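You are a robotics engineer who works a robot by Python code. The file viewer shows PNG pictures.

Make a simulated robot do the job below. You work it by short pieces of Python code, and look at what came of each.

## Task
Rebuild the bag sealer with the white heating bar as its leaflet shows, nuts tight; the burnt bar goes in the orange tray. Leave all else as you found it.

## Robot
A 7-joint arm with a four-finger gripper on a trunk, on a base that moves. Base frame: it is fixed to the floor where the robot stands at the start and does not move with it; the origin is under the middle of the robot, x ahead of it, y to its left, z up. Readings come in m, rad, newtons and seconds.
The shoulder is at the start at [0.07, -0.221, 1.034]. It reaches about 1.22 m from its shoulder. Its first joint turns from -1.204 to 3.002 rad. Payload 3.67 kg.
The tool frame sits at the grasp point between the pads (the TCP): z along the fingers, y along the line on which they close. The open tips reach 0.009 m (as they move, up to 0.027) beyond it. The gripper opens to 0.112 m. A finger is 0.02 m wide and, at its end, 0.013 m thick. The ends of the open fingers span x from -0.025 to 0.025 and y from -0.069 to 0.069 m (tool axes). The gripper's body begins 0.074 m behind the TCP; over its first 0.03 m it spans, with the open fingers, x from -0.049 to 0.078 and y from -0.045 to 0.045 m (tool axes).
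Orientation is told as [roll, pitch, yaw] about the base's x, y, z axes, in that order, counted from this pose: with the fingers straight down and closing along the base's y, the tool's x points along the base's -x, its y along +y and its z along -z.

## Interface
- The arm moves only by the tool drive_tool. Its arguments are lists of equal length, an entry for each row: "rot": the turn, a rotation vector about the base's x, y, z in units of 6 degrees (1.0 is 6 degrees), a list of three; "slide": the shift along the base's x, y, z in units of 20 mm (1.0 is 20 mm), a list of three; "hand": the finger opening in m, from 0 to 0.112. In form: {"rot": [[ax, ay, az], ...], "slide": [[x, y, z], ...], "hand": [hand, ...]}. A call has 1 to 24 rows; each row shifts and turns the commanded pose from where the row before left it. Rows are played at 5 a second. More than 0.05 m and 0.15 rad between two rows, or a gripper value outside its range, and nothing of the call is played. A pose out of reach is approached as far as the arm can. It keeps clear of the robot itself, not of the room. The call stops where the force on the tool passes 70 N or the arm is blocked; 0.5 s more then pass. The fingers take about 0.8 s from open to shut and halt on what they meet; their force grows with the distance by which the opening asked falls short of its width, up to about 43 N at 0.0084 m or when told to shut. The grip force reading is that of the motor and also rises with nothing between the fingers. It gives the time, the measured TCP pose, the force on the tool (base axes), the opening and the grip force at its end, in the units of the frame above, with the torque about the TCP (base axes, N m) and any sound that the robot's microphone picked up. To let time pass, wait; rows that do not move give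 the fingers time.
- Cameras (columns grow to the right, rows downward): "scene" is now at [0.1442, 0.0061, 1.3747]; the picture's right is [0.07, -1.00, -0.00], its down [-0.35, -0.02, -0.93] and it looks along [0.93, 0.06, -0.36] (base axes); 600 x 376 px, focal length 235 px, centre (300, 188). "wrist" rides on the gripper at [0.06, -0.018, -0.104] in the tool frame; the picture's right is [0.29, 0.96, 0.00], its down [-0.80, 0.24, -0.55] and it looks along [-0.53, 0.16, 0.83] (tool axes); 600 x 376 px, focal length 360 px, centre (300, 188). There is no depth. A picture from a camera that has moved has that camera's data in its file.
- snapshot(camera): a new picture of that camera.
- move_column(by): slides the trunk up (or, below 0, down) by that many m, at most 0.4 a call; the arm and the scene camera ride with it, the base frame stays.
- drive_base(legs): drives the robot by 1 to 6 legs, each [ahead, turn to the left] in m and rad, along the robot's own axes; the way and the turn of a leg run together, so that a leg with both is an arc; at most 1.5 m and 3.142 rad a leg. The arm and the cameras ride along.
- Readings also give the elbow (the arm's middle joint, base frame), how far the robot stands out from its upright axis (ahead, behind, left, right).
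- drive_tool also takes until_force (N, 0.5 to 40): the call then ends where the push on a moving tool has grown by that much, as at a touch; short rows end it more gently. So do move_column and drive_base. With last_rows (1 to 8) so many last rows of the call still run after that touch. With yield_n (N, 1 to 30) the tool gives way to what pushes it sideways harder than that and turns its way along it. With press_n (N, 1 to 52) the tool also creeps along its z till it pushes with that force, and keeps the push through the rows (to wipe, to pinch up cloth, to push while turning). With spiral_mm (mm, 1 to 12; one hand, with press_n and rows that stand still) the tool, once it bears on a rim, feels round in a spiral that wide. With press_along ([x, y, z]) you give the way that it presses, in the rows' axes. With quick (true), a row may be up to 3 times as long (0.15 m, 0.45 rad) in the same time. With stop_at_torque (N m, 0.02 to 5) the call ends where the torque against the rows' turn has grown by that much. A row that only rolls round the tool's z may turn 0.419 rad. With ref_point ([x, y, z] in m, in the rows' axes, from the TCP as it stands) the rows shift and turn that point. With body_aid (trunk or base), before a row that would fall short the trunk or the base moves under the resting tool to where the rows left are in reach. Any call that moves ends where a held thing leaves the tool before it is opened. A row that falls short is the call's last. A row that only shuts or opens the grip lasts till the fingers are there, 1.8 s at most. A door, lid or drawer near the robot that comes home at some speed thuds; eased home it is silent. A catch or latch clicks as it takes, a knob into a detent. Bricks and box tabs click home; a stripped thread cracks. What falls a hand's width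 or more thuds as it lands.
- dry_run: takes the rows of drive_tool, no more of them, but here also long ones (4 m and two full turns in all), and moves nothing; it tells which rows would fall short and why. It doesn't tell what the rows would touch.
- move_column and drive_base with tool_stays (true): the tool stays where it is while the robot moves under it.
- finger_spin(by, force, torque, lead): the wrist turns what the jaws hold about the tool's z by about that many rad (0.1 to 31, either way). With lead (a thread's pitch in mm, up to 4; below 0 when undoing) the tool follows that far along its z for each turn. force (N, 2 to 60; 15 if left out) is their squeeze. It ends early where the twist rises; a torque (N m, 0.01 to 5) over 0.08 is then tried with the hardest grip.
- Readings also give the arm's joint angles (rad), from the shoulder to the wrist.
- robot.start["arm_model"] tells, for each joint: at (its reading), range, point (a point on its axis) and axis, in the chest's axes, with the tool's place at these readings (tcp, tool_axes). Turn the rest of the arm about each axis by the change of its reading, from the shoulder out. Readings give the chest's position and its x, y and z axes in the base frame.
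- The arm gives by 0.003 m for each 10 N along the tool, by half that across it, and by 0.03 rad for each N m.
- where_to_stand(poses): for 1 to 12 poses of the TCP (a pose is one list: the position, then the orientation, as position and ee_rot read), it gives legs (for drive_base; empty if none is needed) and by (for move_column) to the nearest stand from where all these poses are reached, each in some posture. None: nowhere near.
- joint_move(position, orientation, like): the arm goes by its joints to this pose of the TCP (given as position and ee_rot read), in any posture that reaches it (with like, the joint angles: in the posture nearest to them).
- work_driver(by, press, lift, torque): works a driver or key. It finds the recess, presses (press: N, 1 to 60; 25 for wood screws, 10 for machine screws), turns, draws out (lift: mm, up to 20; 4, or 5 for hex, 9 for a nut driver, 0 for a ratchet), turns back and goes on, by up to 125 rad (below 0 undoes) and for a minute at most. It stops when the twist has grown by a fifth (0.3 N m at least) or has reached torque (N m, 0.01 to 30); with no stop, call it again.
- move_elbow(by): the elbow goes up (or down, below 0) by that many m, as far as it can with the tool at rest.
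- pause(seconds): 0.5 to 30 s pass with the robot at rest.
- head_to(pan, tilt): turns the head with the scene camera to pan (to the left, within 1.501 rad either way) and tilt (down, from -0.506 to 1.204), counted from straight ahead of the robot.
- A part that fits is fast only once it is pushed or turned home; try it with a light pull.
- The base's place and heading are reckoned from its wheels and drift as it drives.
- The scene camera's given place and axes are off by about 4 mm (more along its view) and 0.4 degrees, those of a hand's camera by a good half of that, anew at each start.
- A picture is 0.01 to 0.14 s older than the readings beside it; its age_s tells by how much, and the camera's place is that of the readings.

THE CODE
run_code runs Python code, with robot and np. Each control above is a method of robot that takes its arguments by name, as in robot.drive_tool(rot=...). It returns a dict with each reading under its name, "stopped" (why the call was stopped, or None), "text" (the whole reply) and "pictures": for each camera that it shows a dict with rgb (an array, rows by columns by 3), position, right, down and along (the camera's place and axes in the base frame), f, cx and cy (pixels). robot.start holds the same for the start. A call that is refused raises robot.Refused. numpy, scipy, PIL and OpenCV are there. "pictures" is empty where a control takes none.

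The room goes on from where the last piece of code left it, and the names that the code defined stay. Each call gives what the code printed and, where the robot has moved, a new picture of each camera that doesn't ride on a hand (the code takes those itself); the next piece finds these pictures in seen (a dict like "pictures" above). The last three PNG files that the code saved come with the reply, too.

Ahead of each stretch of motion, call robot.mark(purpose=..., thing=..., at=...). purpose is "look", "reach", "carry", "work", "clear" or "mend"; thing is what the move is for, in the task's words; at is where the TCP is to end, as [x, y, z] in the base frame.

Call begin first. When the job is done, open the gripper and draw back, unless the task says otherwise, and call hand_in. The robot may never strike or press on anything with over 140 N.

Request:
begin()

```text
The code runs in /workdir/runs/start0.
time: 0.0
position: [0.6247, -0.1177, 1.097]
ee_rot: [-0.001, 0.0, 0.0]
force: [0.9, -0.6, 1.1]
ft_torque: [-0.01, -0.01, -0.03]
grip_width: 0.112
gripper_force: 0.0
joint angles: [2.896, 0.175, 0.351, 1.927, -0.281, -1.056, 0.45]
elbow: [0.2274, -0.297, 1.522]
trunk travel left (down, up): [-0.482, 0.358]
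robot x, y, heading: [-0.0011, 0.0021, 0.002]
stands out: [0.69, 0.28, 0.3, 0.377]
chest position: [-0.0001, 0.0001, 1.034]
chest axes: [[1.0, 0.0, -0.0001], [0.0, 1.0, 0.0003], [0.0001, -0.0003, 1.0]]
head pan, tilt: [0.07, 0.363]
at 0 s; pictures: scene
```

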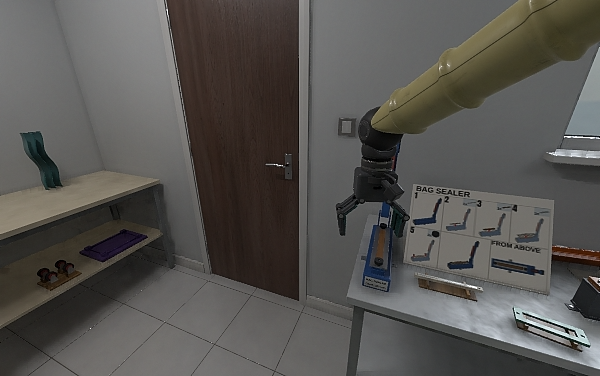

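```python
from PIL import Image
print(robot.start['arm_model'])
print({k:v for k,v in robot.start.items() if k not in('pictures','arm_model')})
def save(p,name,scale=2,box=None):
    im=Image.fromarray(p['rgb'])
    if box: im=im.crop(box)
    im=im.resize((int(im.width*scale),int(im.height*scale)),Image.LANCZOS); im.save(name)
robot.mark(purpose='look',thing='bag sealer',at=[0.6247,-0.1177,1.097])
r=robot.head_to(pan=-0.6,tilt=0.55)
print(r['text'])
s=robot.snapshot(camera='scene'); print(s.keys())
p=s['pictures']['scene']; save(p,'a.png',3)
print({k:v for k,v in p.items() if k!='rgb'})
w=robot.snapshot(camera='wrist')['pictures']['wrist']; save(w,'w.png',2)
```

```text
{'at': [2.89585, 0.17436, 0.35151, 1.92649, -0.28152, -1.05575, 0.4496], 'range': [[-1.15192, 2.96706], [-0.40143, 2.56563], [-2.56563, 2.56563], [0.03491, 2.51327], [-2.86234, 2.86234], [-2.00713, 2.00713], [-3.00197, 3.00197]], 'point': [[0.0699, -0.1359, 0.0001], [0.0699, -0.2212, 0.0002], [0.1072, -0.2482, 0.1492], [0.2282, -0.2988, 0.4907], [0.3686, -0.2424, 0.4456], [0.6245, -0.119, 0.2849], [0.6245, -0.119, 0.2299]], 'axis': [[0.0, -1.0, 0.0003], [0.97, -0.0001, -0.2431], [0.2395, -0.1732, 0.9553], [-0.2943, 0.9247, 0.2414], [0.7839, 0.3781, -0.4924], [0.4346, -0.9006, 0.0004], [0.0003, -0.0003, -1.0]], 'slides': [False, False, False, False, False, False, False], 'tcp': [0.6245, -0.1191, 0.0634], 'tool_axes': [[-1.0, 0.0, -0.0003], [0.0, 1.0, -0.0003], [0.0003, -0.0003, -1.0]]}
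{'stopped': None, 'text': 'time: 0.0\nposition: [0.6247, -0.1177, 1.097]\nee_rot: [-0.001, 0.0, 0.0]\nforce: [0.9, -0.6, 1.1]\nft_torque: [-0.01, -0.01, -0.03]\ngrip_width: 0.112\ngripper_force: 0.0\njoint angles: [2.896, 0.175, 0.351, 1.927, -0.281, -1.056, 0.45]\nelbow: [0.2274, -0.297, 1.522]\ntrunk travel left (down, up): [-0.482, 0.358]\nrobot x, y, heading: [-0.0011, 0.0021, 0.002]\nstands out: [0.69, 0.28, 0.3, 0.377]\nchest position: [-0.0001, 0.0001, 1.034]\nchest axes: [[1.0, 0.0, -0.0001], [0.0, 1.0, 0.0003], [0.0001, -0.0003, 1.0]]\nhead pan, tilt: [0.07, 0.363]', 'time': 0.0, 'position': [0.6247, -0.1177, 1.097], 'ee_rot': [-0.001, 0.0, 0.0], 'force': [0.9, -0.6, 1.1], 'ft_torque': [-0.01, -0.01, -0.03], 'grip_width': 0.112, 'gripper_force': 0.0, 'joint angles': [2.896, 0.175, 0.351, 1.927, -0.281, -1.056, 0.45], 'elbow': [0.2274, -0.297, 1.522], 'trunk travel left (down, up)': [-0.482, 0.358], 'robot x, y, heading': [-0.0011, 0.0021, 0.002], 'stands out': [0.69, 0.28, 0.3, 0.377], 'chest position': [-0.0001, 0.0001, 1.034], 'chest axes': [[1.0, 0.0, -0.0001], [0.0, 1.0, 0.0003], [0.0001, -0.0003, 1.0]], 'head pan, tilt': [0.07, 0.363]}
time: 1.4
position: [0.6248, -0.1177, 1.097]
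ee_rot: [-0.001, 0.0, 0.0]
force: [0.1, -0.7, 0.0]
ft_torque: [0.0, 0.01, 0.0]
grip_width: 0.112
gripper_force: 0.1
joint angles: [2.896, 0.175, 0.351, 1.927, -0.281, -1.056, 0.45]
elbow: [0.2274, -0.297, 1.522]
trunk travel left (down, up): [-0.482, 0.358]
robot x, y, heading: [-0.0011, 0.0021, 0.002]
stands out: [0.69, 0.28, 0.3, 0.377]
chest position: [-0.0001, 0.0001, 1.034]
chest axes: [[1.0, 0.0, -0.0001], [0.0, 1.0, 0.0003], [0.0001, -0.0003, 1.0]]
head pan, tilt: [-0.599, 0.548]
dict_keys(['stopped', 'text', 'taken', 'pictures'])
{'position': array([ 0.1253, -0.0517,  1.3575]), 'right': array([-5.641e-01, -8.257e-01, -2.000e-04]), 'down': array([-0.4306,  0.2944, -0.8532]), 'along': array([ 0.7045, -0.4812, -0.5216]), 'f': 235.4, 'cx': 300.0, 'cy': 188.0, 'age_s': 0.019}
at 1 s; pictures: scene, a.png, w.png
```

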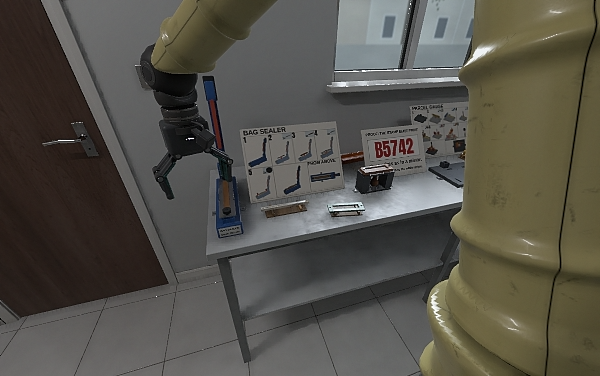

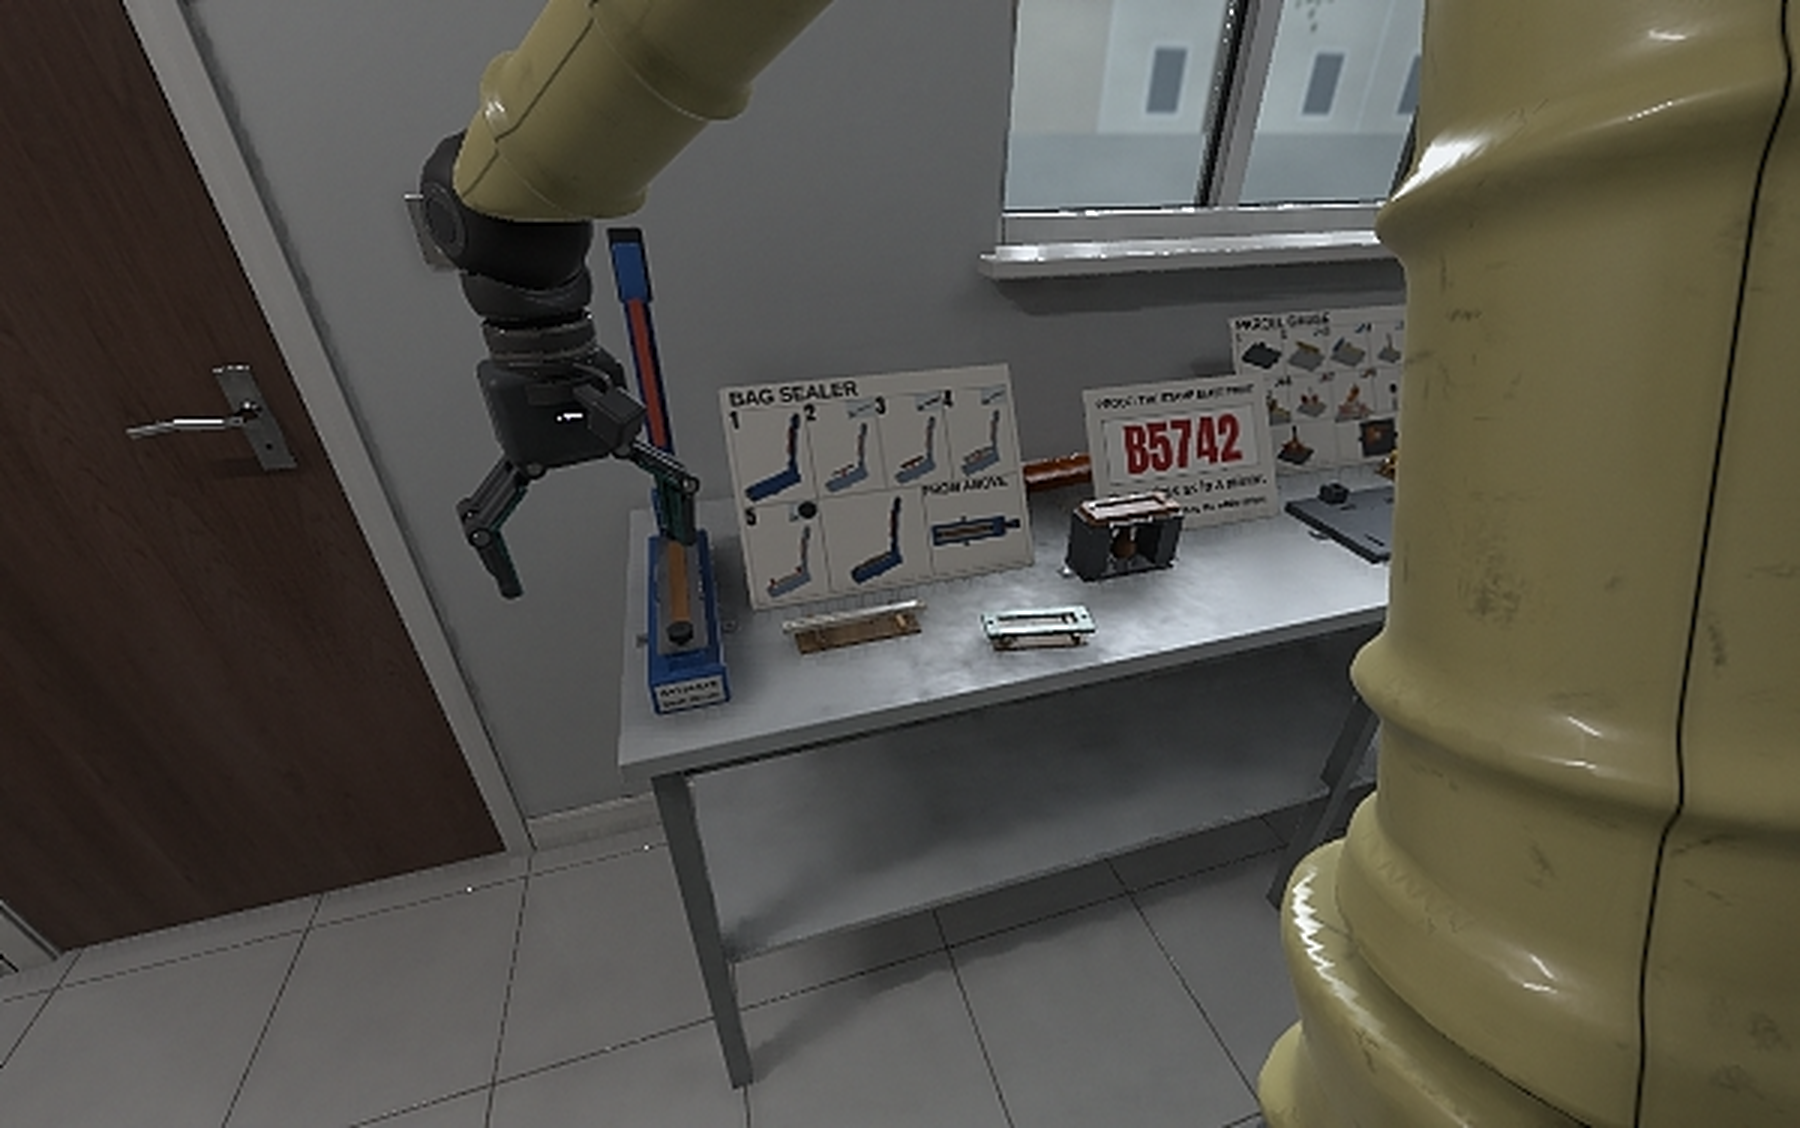

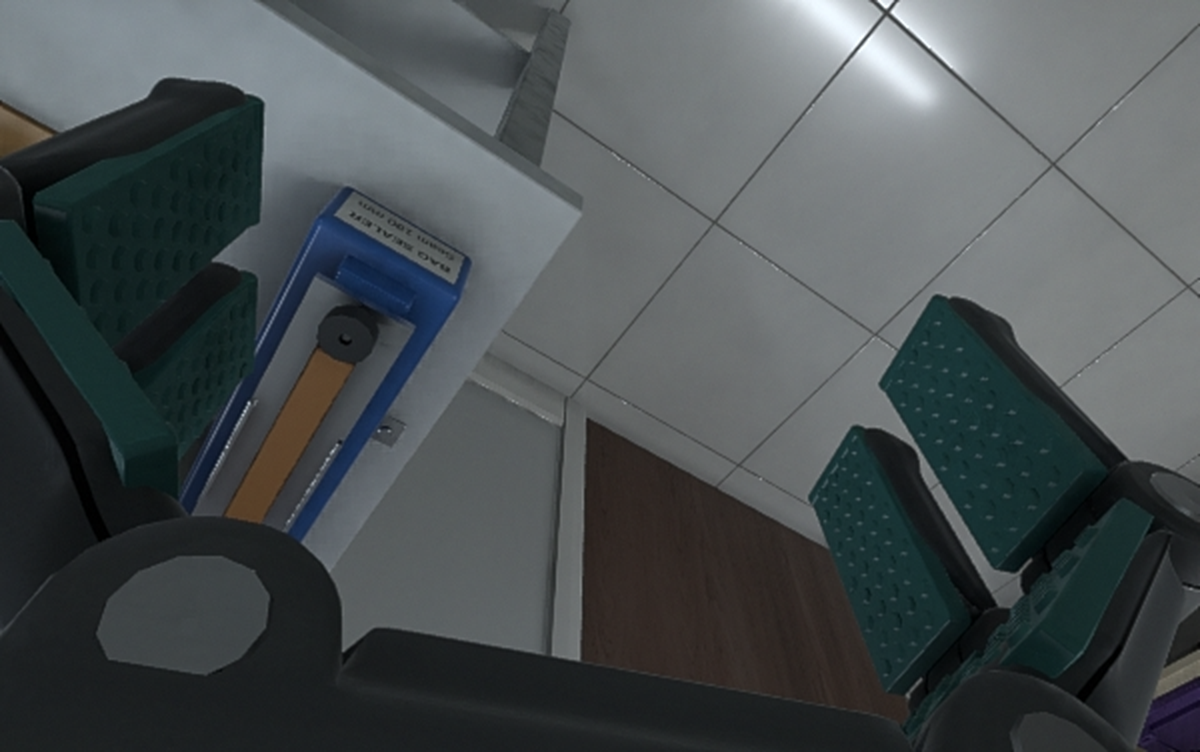

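```python
p0=robot.start['pictures']['scene']; p1=p; w0=w
save(p0,'a.png',7,(345,170,600,365))
save(p1,'b.png',7,(195,70,470,260))
print({k:v for k,v in w0.items() if k!='rgb'})
```

```text
{'position': array([ 0.5644, -0.1383,  1.2008]), 'right': array([-2.888e-01,  9.574e-01,  4.000e-04]), 'down': array([0.7966, 0.2401, 0.5548]), 'along': array([ 0.5311,  0.1606, -0.8319]), 'f': 359.9, 'cx': 300.0, 'cy': 188.0, 'age_s': 0.019}
at 1 s; pictures: a.png, b.png
```

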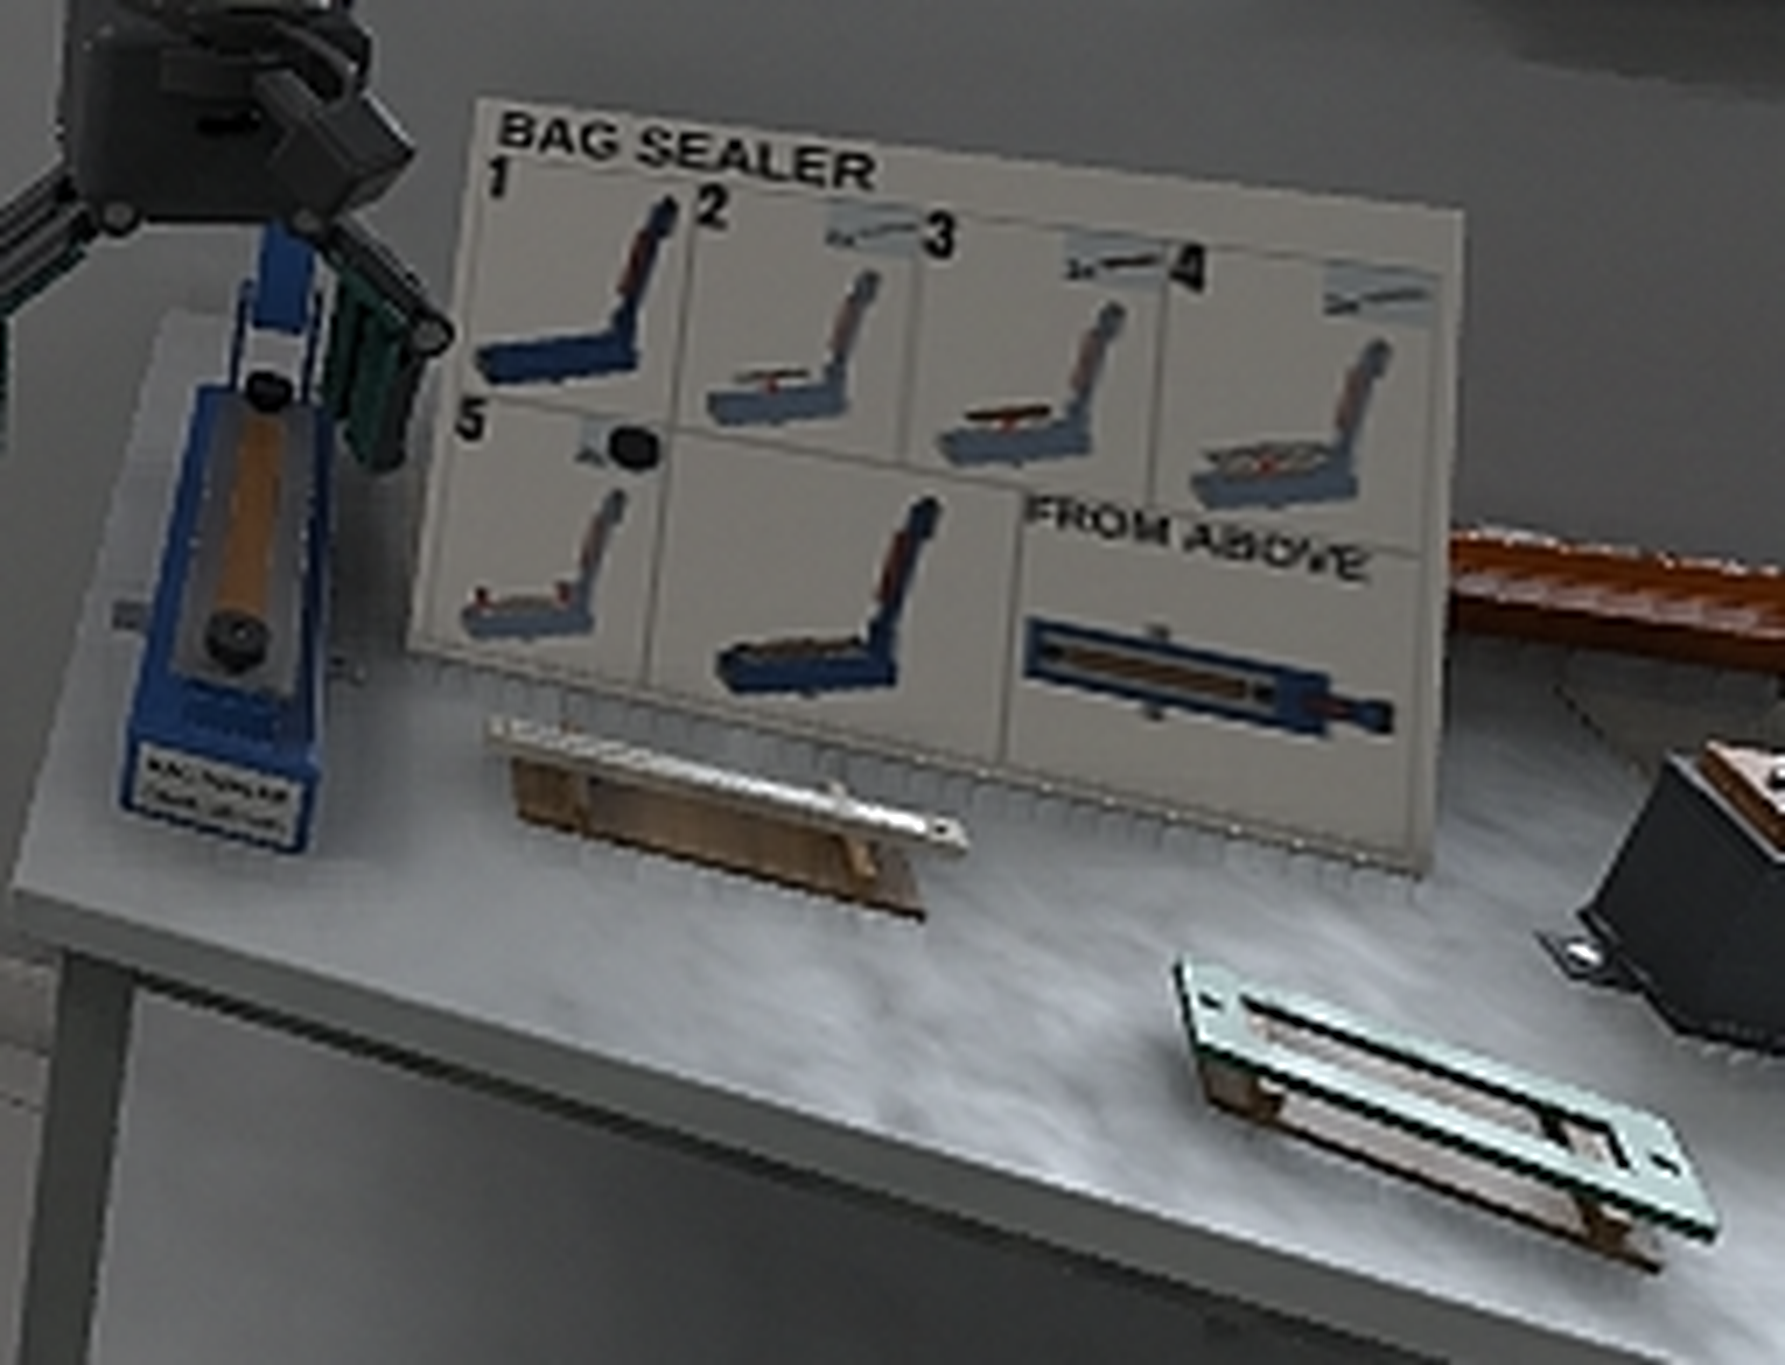

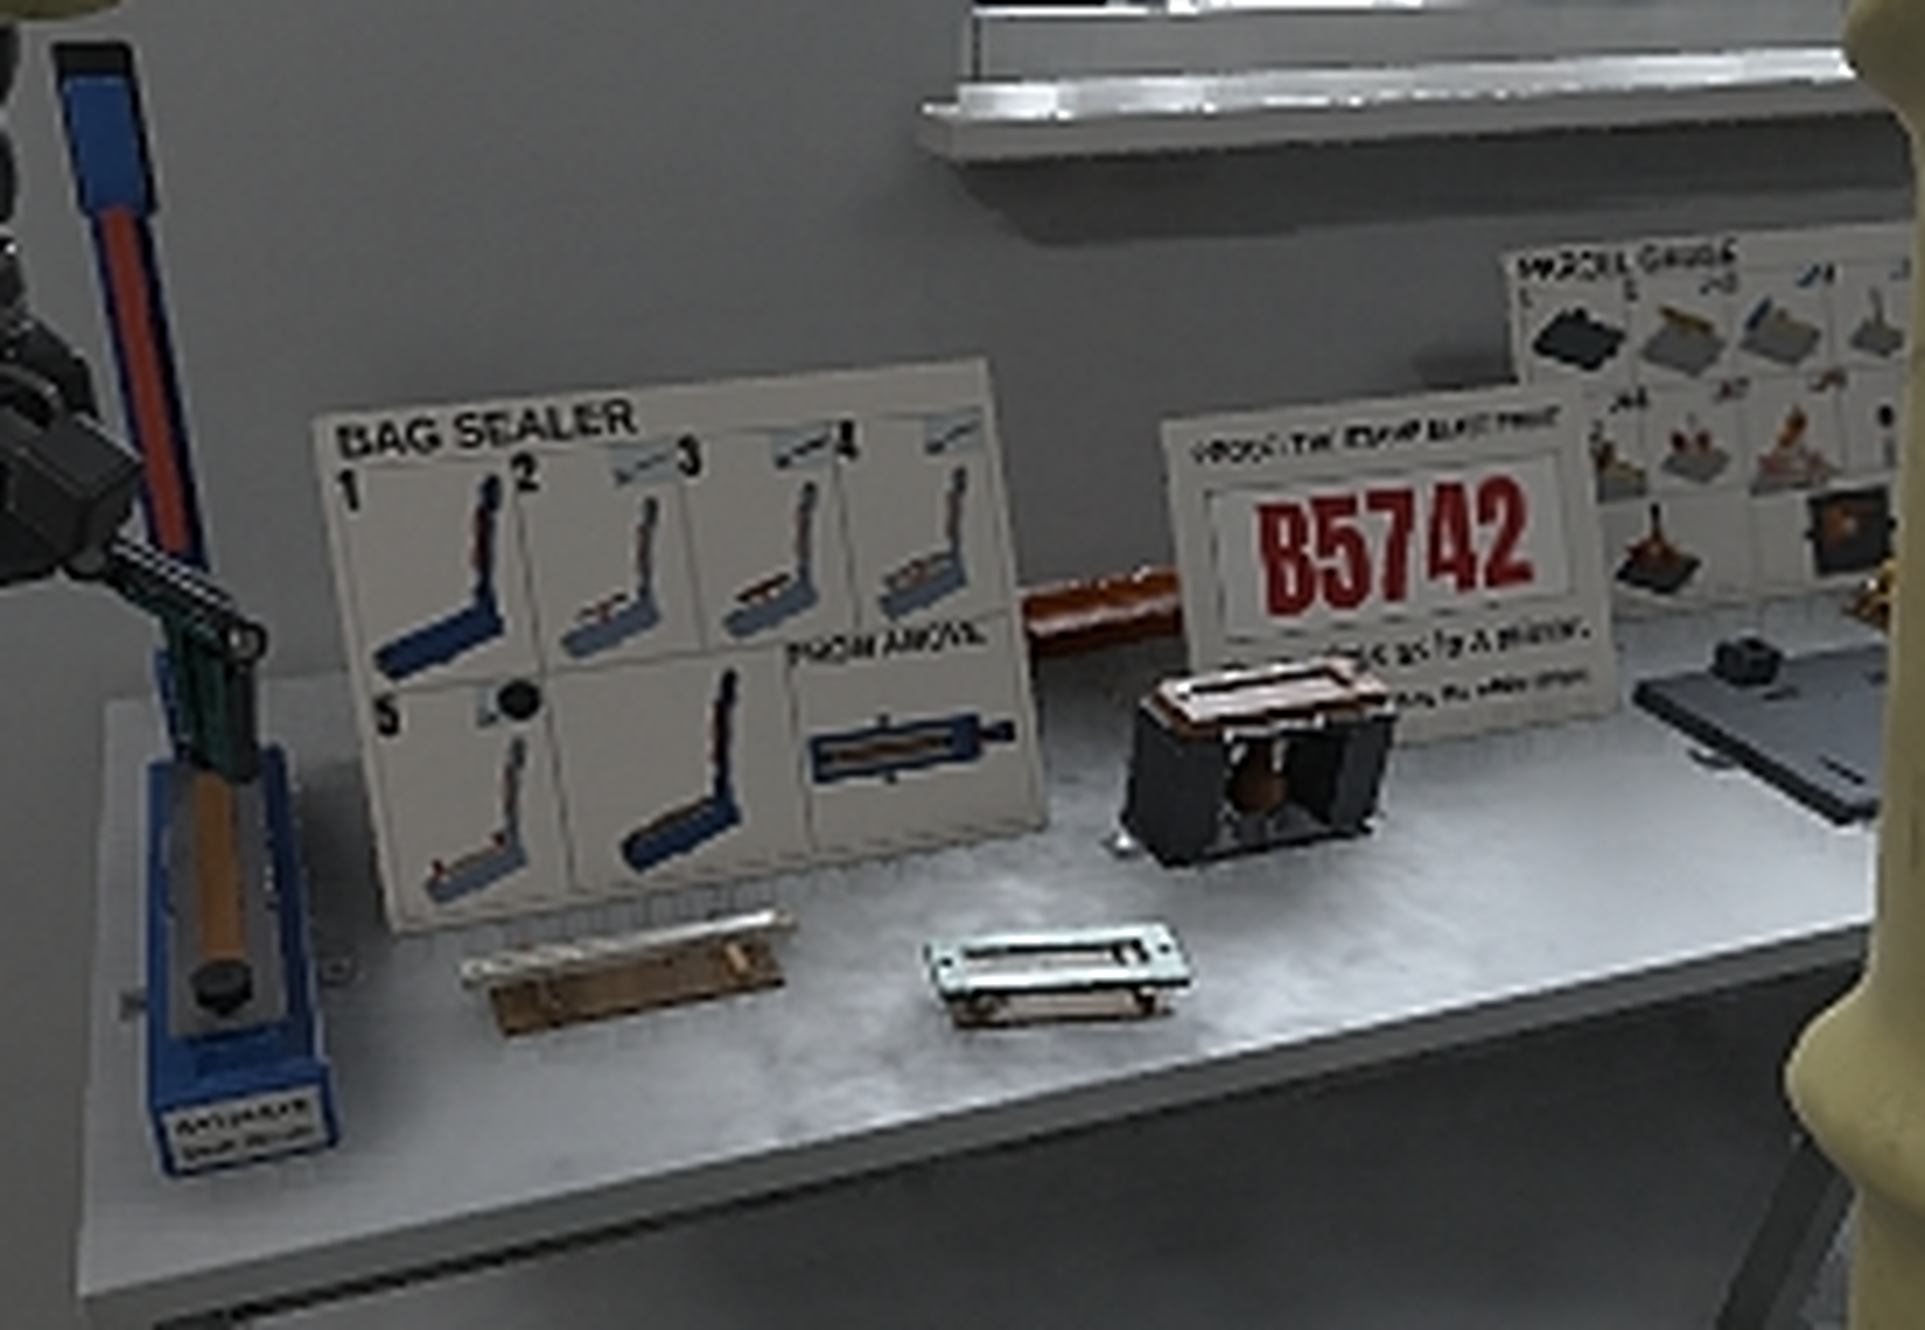

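```python
def ray(p,u,v):
    d=np.array(p['along'])+np.array(p['right'])*(u-p['cx'])/p['f']+np.array(p['down'])*(v-p['cy'])/p['f']
    return np.array(p['position'],float),d/np.linalg.norm(d)
def tri(*obs):
    A=np.zeros((3,3));b=np.zeros(3)
    for p,u,v in obs:
        o,d=ray(p,u,v);M=np.eye(3)-np.outer(d,d);A+=M;b+=M@o
    x=np.linalg.solve(A,b)
    res=[np.linalg.norm(np.cross(x-ray(*o)[0],ray(*o)[1])) for o in obs]
    return x,np.round(res,4)
def onz(p,u,v,z):
    o,d=ray(p,u,v);return o+d*(z-o[2])/d[2]
def proj(p,X):
    d=np.array(X)-p['position'];z=d@p['along']
    return np.stack([p['cx']+p['f']*(d@p['right'])/z,p['cy']+p['f']*(d@p['down'])/z],-1)
np.set_printoptions(precision=4,suppress=True,linewidth=150)
print('corner',tri((w0,290.5,105.5),(p1,206.3,255.3),(p0,347,296.5)))
print('nut',tri((w0,172.7,169.5),(p1,227,209.7),(p0,379,260)))
print('screw L',tri((w0,194,215.5),(p1,213.8,213.3),(p0,363,258)))
print('label bottom',tri((w0,235,129),(p1,218.7,238),(p0,362.5,285)))
```

```text
corner (array([ 0.7149, -0.1023,  0.7987]), array([0.0026, 0.001 , 0.0026]))
nut (array([ 0.7772, -0.2045,  0.8931]), array([0.0021, 0.0014, 0.0033]))
screw L (array([ 0.9095, -0.1866,  0.8006]), array([0.0043, 0.0015, 0.0028]))
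label bottom (array([ 0.7588, -0.1572,  0.8069]), array([0.0034, 0.001 , 0.0028]))
at 1 s; pictures: none, as the robot has not moved
```

```python
def B(x,y): return (195+x/7,70+y/7)
for n,(x,y),z in [('corner',(82,1297),.8),('front edge',(1790,938),.8),('back corner',(108,700),.8),('leaf L',(392,935),.8),('leaf R',(1046,826),.8),('sealer FL',(170,1178),.8),('sealer FR',(338,1146),.8),('rack FL',(505,1036),.8),('rack FR',(785,987),.8),('bar L',(465,975),.83),('bar R',(795,918),.83),('tray',(1100,648),.8),('green rack L',(955,1028),.8),('green rack R',(1172,1012),.8),('stamp',(1170,866),.8),('proof R',(1618,712),.8)]:
    print(n,onz(p1,*B(x,y),z))
print('sealer top', ray(p1,*B(92,45)))
print('leaf top L',tri((p1,*B(316,412)),(p0,345+479/7,170+98/7)))
```

```text
corner [ 0.7116 -0.1026  0.8   ]
front edge [ 0.4273 -1.0036  0.8   ]
back corner [ 1.2886 -0.2833  0.8   ]
leaf L [ 0.8906 -0.3313  0.8   ]
leaf R [ 0.7644 -0.7325  0.8   ]
sealer FL [ 0.7637 -0.1588  0.8   ]
sealer FR [ 0.7392 -0.2343  0.8   ]
rack FL [ 0.7695 -0.3422  0.8   ]
rack FR [ 0.72   -0.4917  0.8   ]
bar L [ 0.7931 -0.333   0.83  ]
bar R [ 0.7368 -0.5102  0.83  ]
tray [ 0.938 -0.955  0.8  ]
green rack L [ 0.6384 -0.5461  0.8   ]
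green rack R [ 0.5821 -0.6534  0.8   ]
stamp [ 0.6856 -0.763   0.8   ]
proof R [ 0.6458 -1.1892  0.8   ]
sealer top (array([ 0.1253, -0.0517,  1.3575]), array([ 0.9619, -0.2544, -0.0998]))
leaf top L (array([ 1.0927, -0.4004,  1.0449]), array([0.0019, 0.0019]))
at 1 s; pictures: none, as the robot has not moved
```

```python
H=-0.305; C0=np.array([0.712,-0.102,0]); U=np.array([np.cos(H),np.sin(H),0]); V=np.array([-np.sin(H),np.cos(H),0]); Z=np.array([0,0,1.])
def T(u,v,z): return C0+u*U+v*V+z*Z
def toT(X): d=np.array(X)-C0; return np.stack([d@U,d@V,d@Z],-1)
print(T(-0.42,-0.30,0), T(0.205,-0.418,1.097))
robot.mark(purpose='reach',thing='bag sealer',at=list(T(0.205,-0.418,1.097)))
r=robot.drive_base(legs=[[0,-0.87]]); print(r['text'])
p2=robot.snapshot(camera='scene')['pictures']['scene']
w2=robot.snapshot(camera='wrist')['pictures']['wrist']; save(w2,'w.png',2); save(p2,'a.png',2)
```

```text
[ 0.2213 -0.262   0.    ] [ 0.782  -0.5623  1.097 ]
time: 4.4
position: [0.299, -0.5618, 1.0958]
ee_rot: [-0.001, 0.001, -0.893]
force: [0.3, 0.4, -1.3]
ft_torque: [0.03, 0.02, 0.0]
grip_width: 0.112
gripper_force: 0.1
joint angles: [2.896, 0.175, 0.351, 1.925, -0.281, -1.056, 0.449]
elbow: [-0.0885, -0.367, 1.5251]
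trunk travel left (down, up): [-0.482, 0.358]
robot x, y, heading: [-0.0044, 0.002, -0.888]
stands out: [0.69, 0.28, 0.3, 0.378]
chest position: [-0.0006, -0.0, 1.034]
chest axes: [[0.628, -0.7782, -0.0001], [0.7782, 0.628, 0.0006], [-0.0004, -0.0004, 1.0]]
head pan, tilt: [-0.6, 0.548]
at 4 s; pictures: scene, w.png, a.png
```

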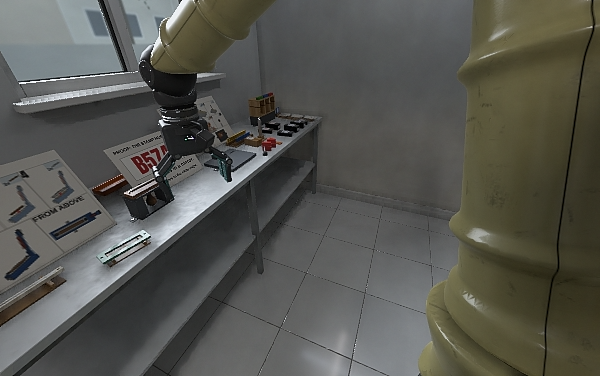

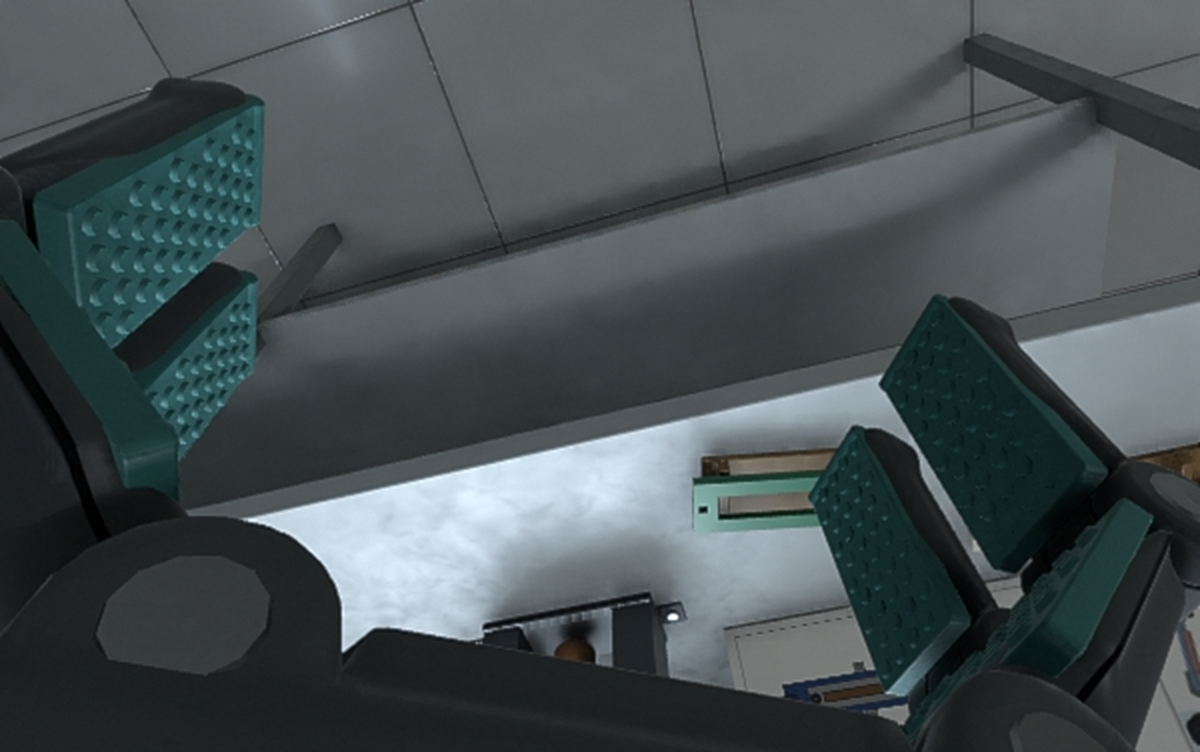

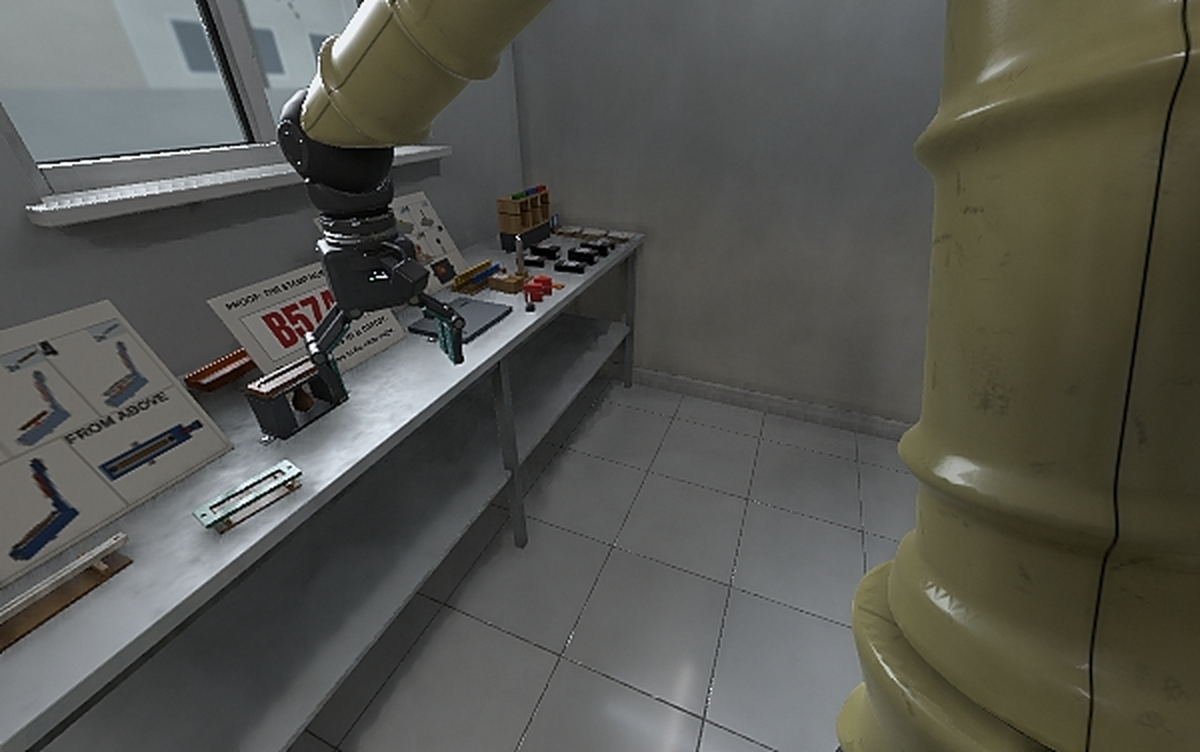

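```python
def snap(c): return robot.snapshot(camera=c)['pictures'][c]
r=robot.drive_base(legs=[[0.345,0]]); print(r['robot x, y, heading'],r['stopped'])
p3=snap('scene');w3=snap('wrist')
hd=r['ee_rot'][2]
r=robot.drive_base(legs=[[0,(H-hd)/1.02]]); print(r['text'])
p4=snap('scene');w4=snap('wrist')
robot.mark(purpose='look',thing='bag sealer and its leaflet',at=r['position'])
r=robot.head_to(pan=0.2,tilt=0.7)
p5=snap('scene')
def savew(p,name,scale=2.5,box=None,gain=1.0):
    im=Image.fromarray(np.clip(255*(p['rgb']/255.)**(1/gain),0,255).astype(np.uint8))
    if box: im=im.crop(box)
    im.resize((int(im.width*scale),int(im.height*scale)),Image.LANCZOS).save(name)
savew(w3,'w3.png',3);savew(w4,'w4.png',3);save(p5,'a.png',3)
```

```text
[0.2141, -0.2615, -0.884] None
time: 9.0
position: [0.7761, -0.57, 1.0961]
ee_rot: [-0.001, 0.0, -0.312]
force: [0.9, 0.0, 0.4]
ft_torque: [0.01, 0.03, -0.02]
grip_width: 0.112
gripper_force: 0.1
joint angles: [2.896, 0.175, 0.351, 1.925, -0.281, -1.056, 0.449]
elbow: [0.3448, -0.6157, 1.5253]
trunk travel left (down, up): [-0.482, 0.358]
robot x, y, heading: [0.2174, -0.262, -0.316]
stands out: [0.691, 0.28, 0.3, 0.377]
chest position: [0.2164, -0.2641, 1.0323]
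chest axes: [[0.952, -0.3062, -0.0002], [0.3062, 0.952, 0.0004], [0.0001, -0.0004, 1.0]]
head pan, tilt: [-0.6, 0.548]
at 11 s; pictures: scene, w3.png, w4.png, a.png
```

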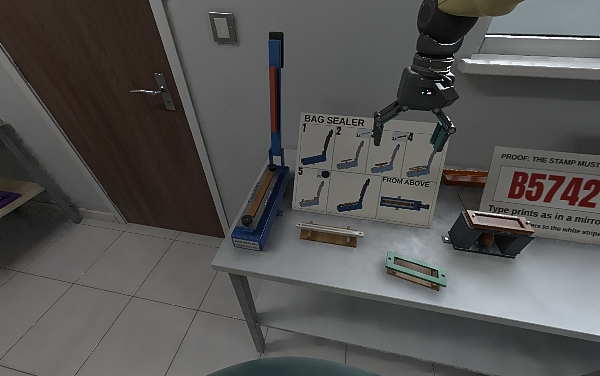

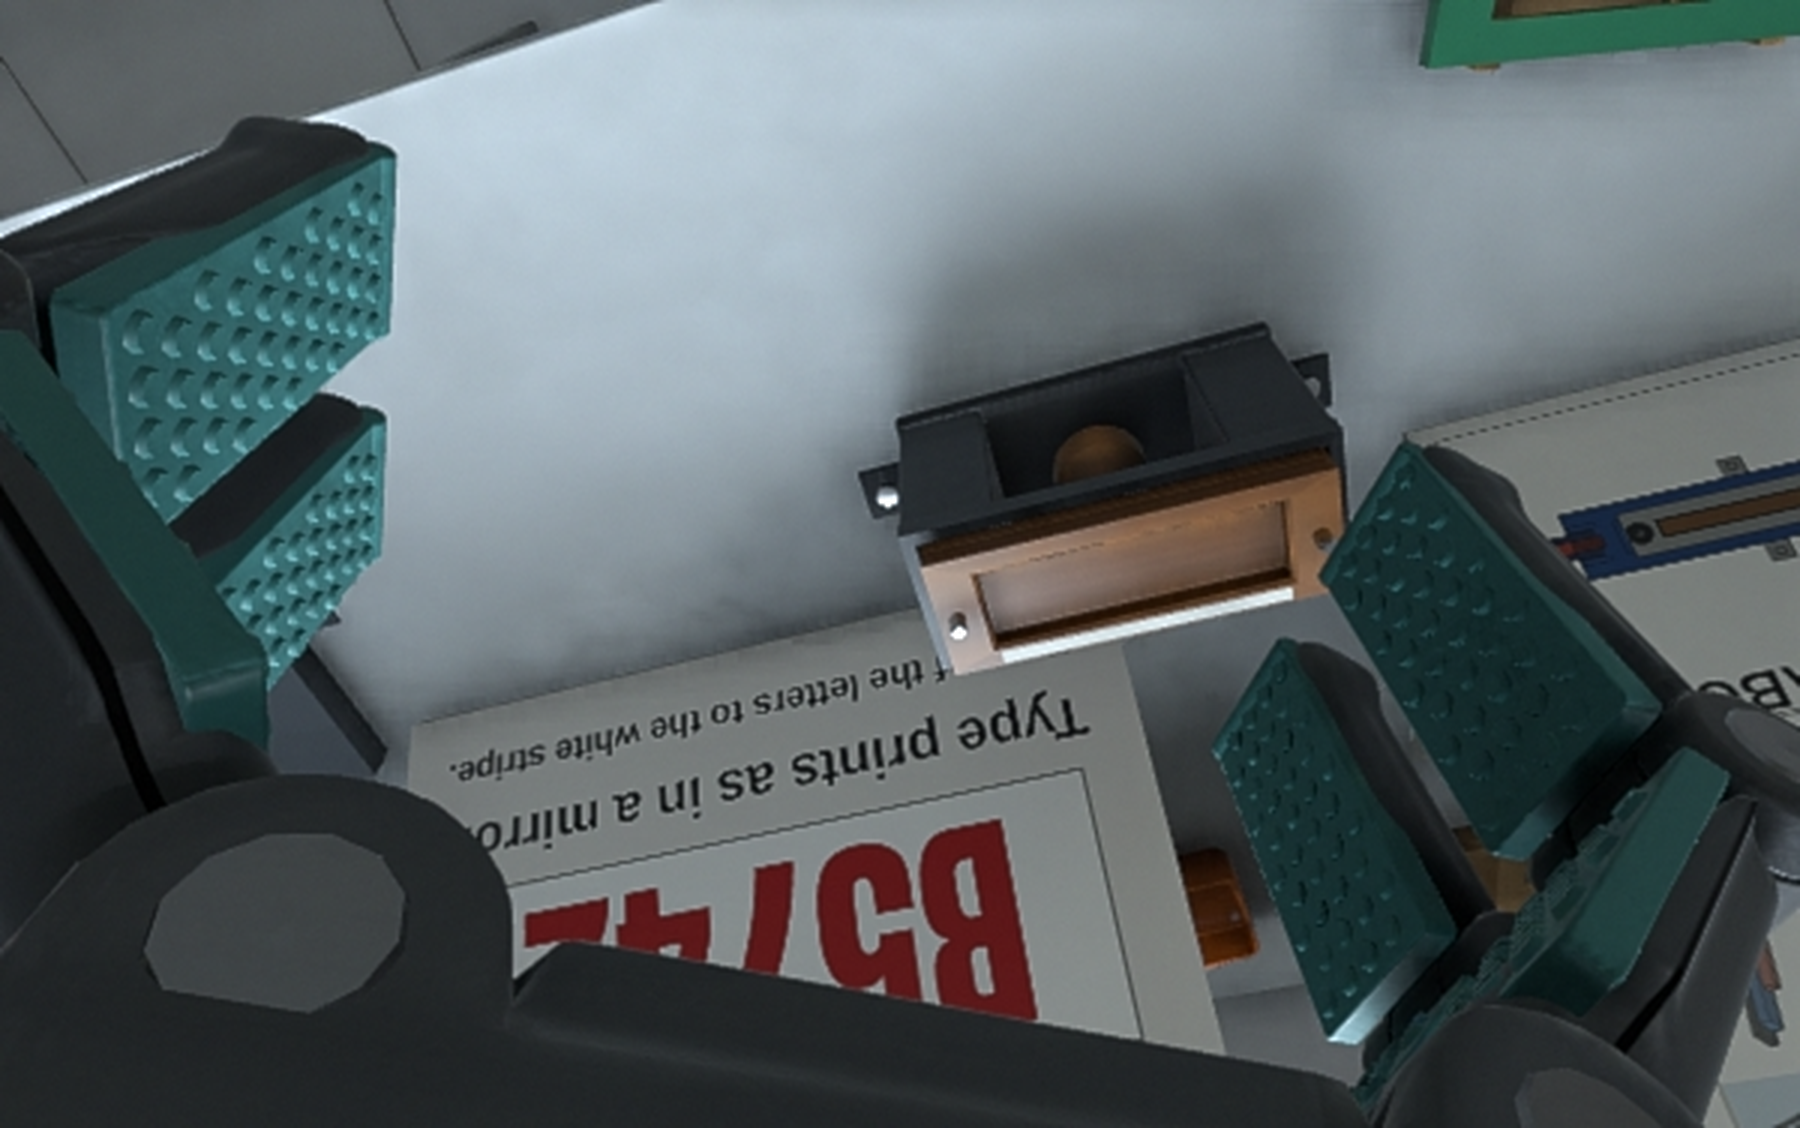

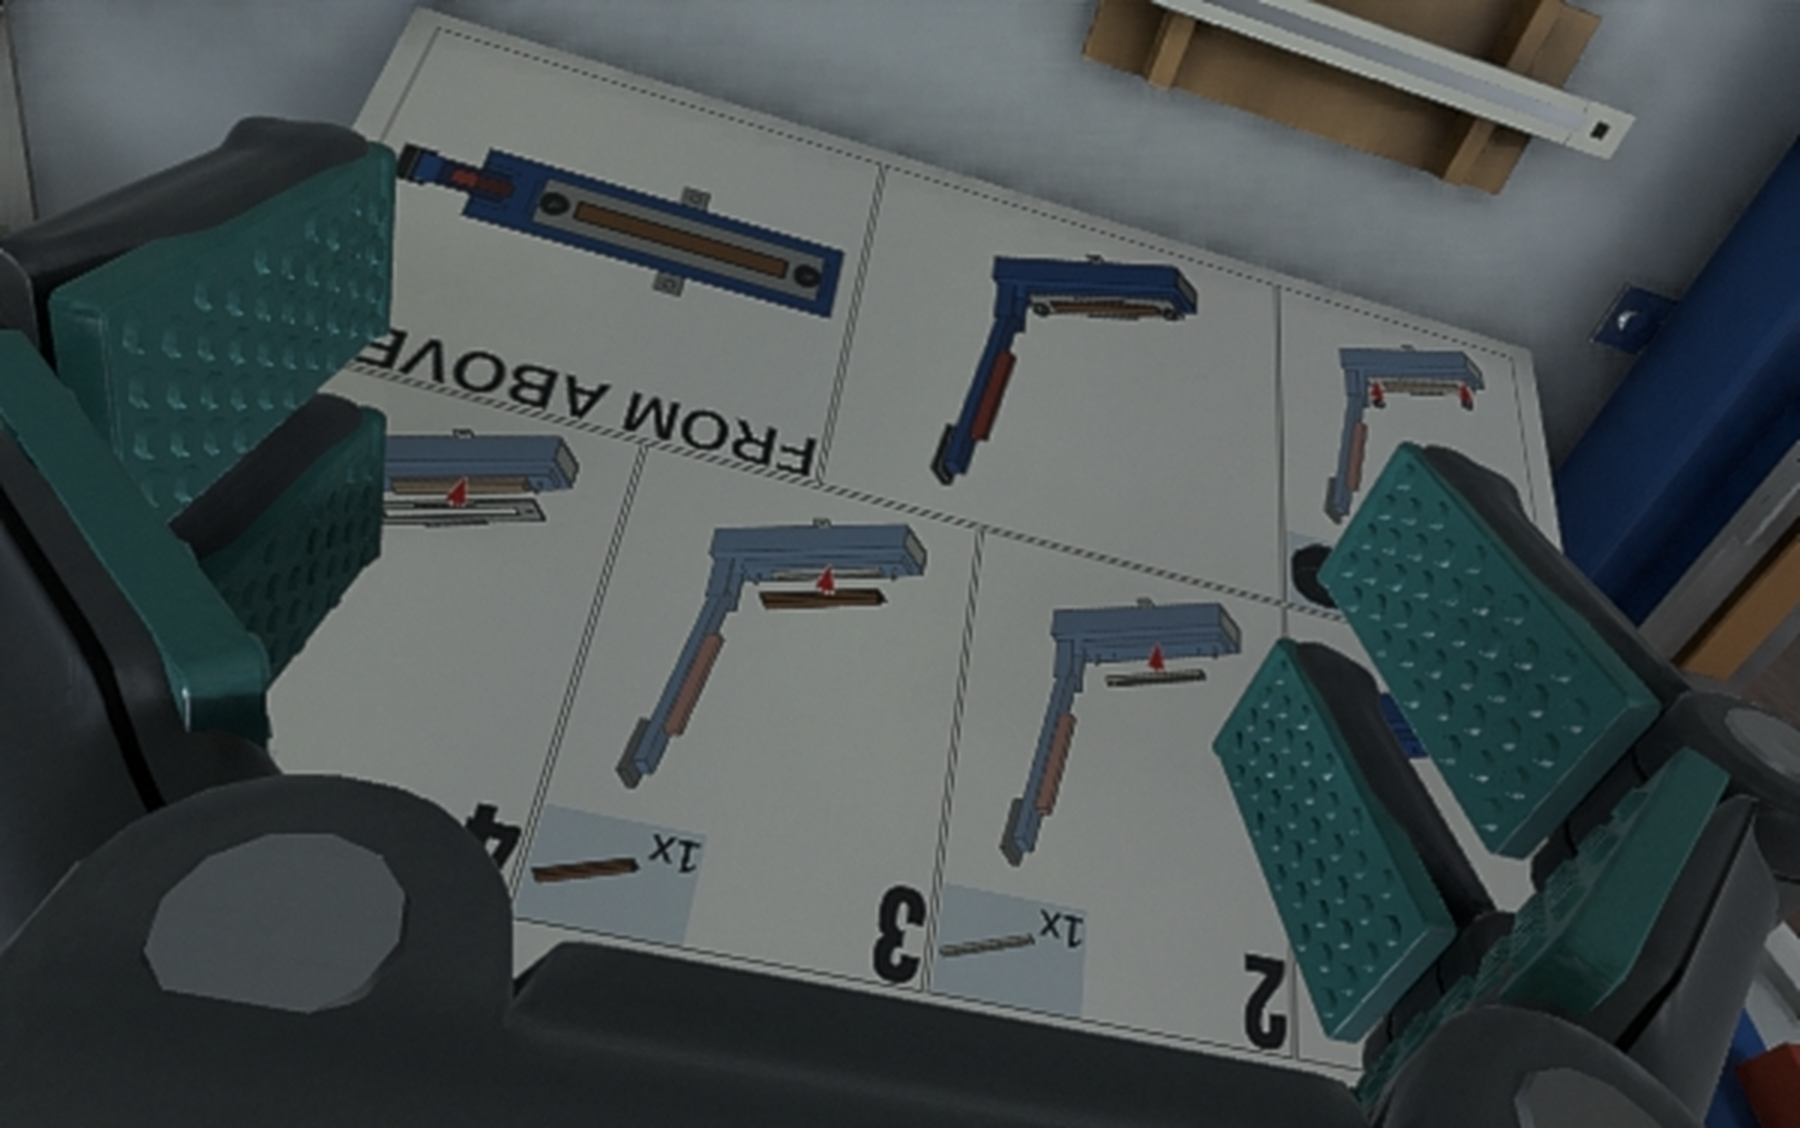

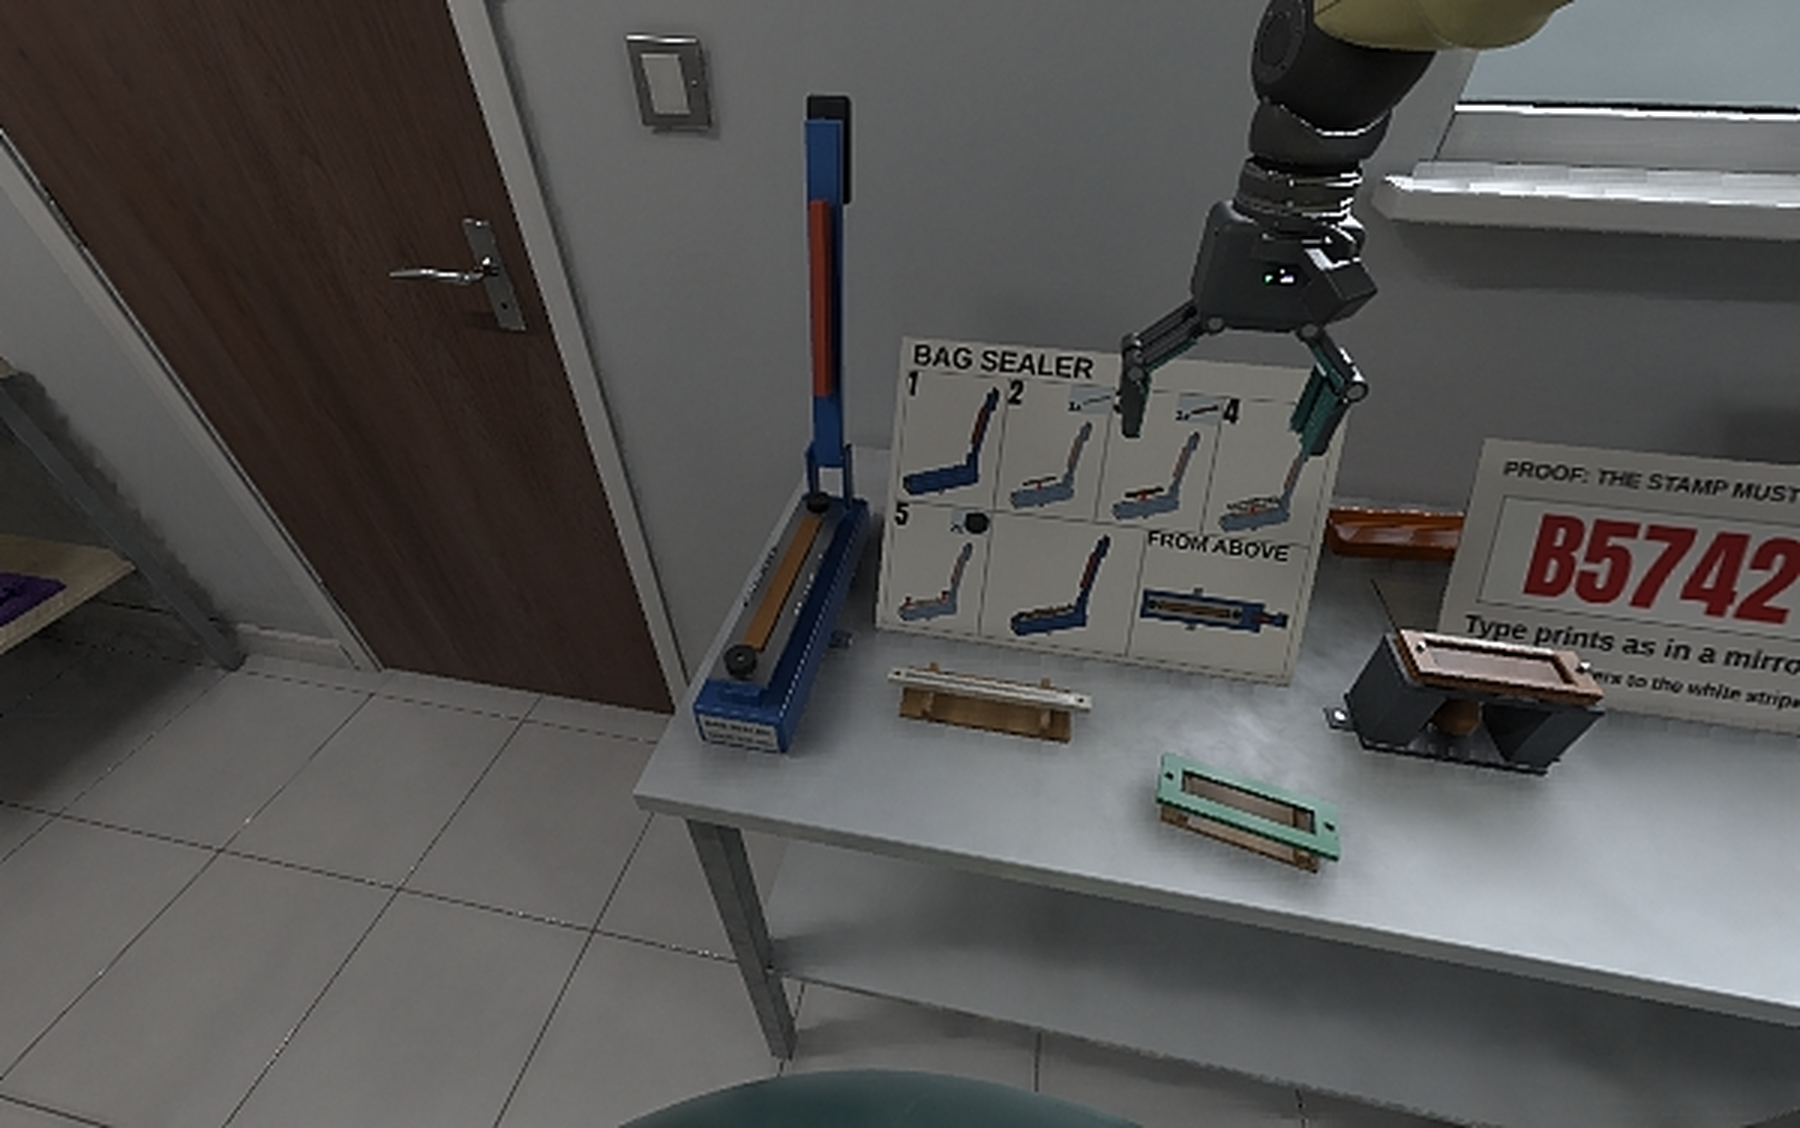

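```python
def snapn(c,n=6):
    ps=[snap(c) for _ in range(n)]
    q=dict(ps[-1]); q['rgb']=np.mean([x['rgb'].astype(float) for x in ps],0); return q
def savew(p,name,scale=2.5,box=None,gain=1.0,rot=False):
    im=Image.fromarray(np.clip(255*(p['rgb']/255.)**(1/gain),0,255).astype(np.uint8))
    if box: im=im.crop(box)
    im=im.resize((int(im.width*scale),int(im.height*scale)),Image.BICUBIC)
    if rot: im=im.rotate(180)
    im.save(name)
w4=snapn('wrist');p5=snapn('scene')
savew(w4,'a.png',6,(120,130,430,340),1.5,True)
savew(w4,'b.png',5,(120,0,560,190),1.5,True)
savew(p5,'c.png',9,(205,130,380,280),1.4)
print(robot.snapshot(camera='wrist')['text'])
```

```text
taken
at 11 s; pictures: a.png, c.png
```

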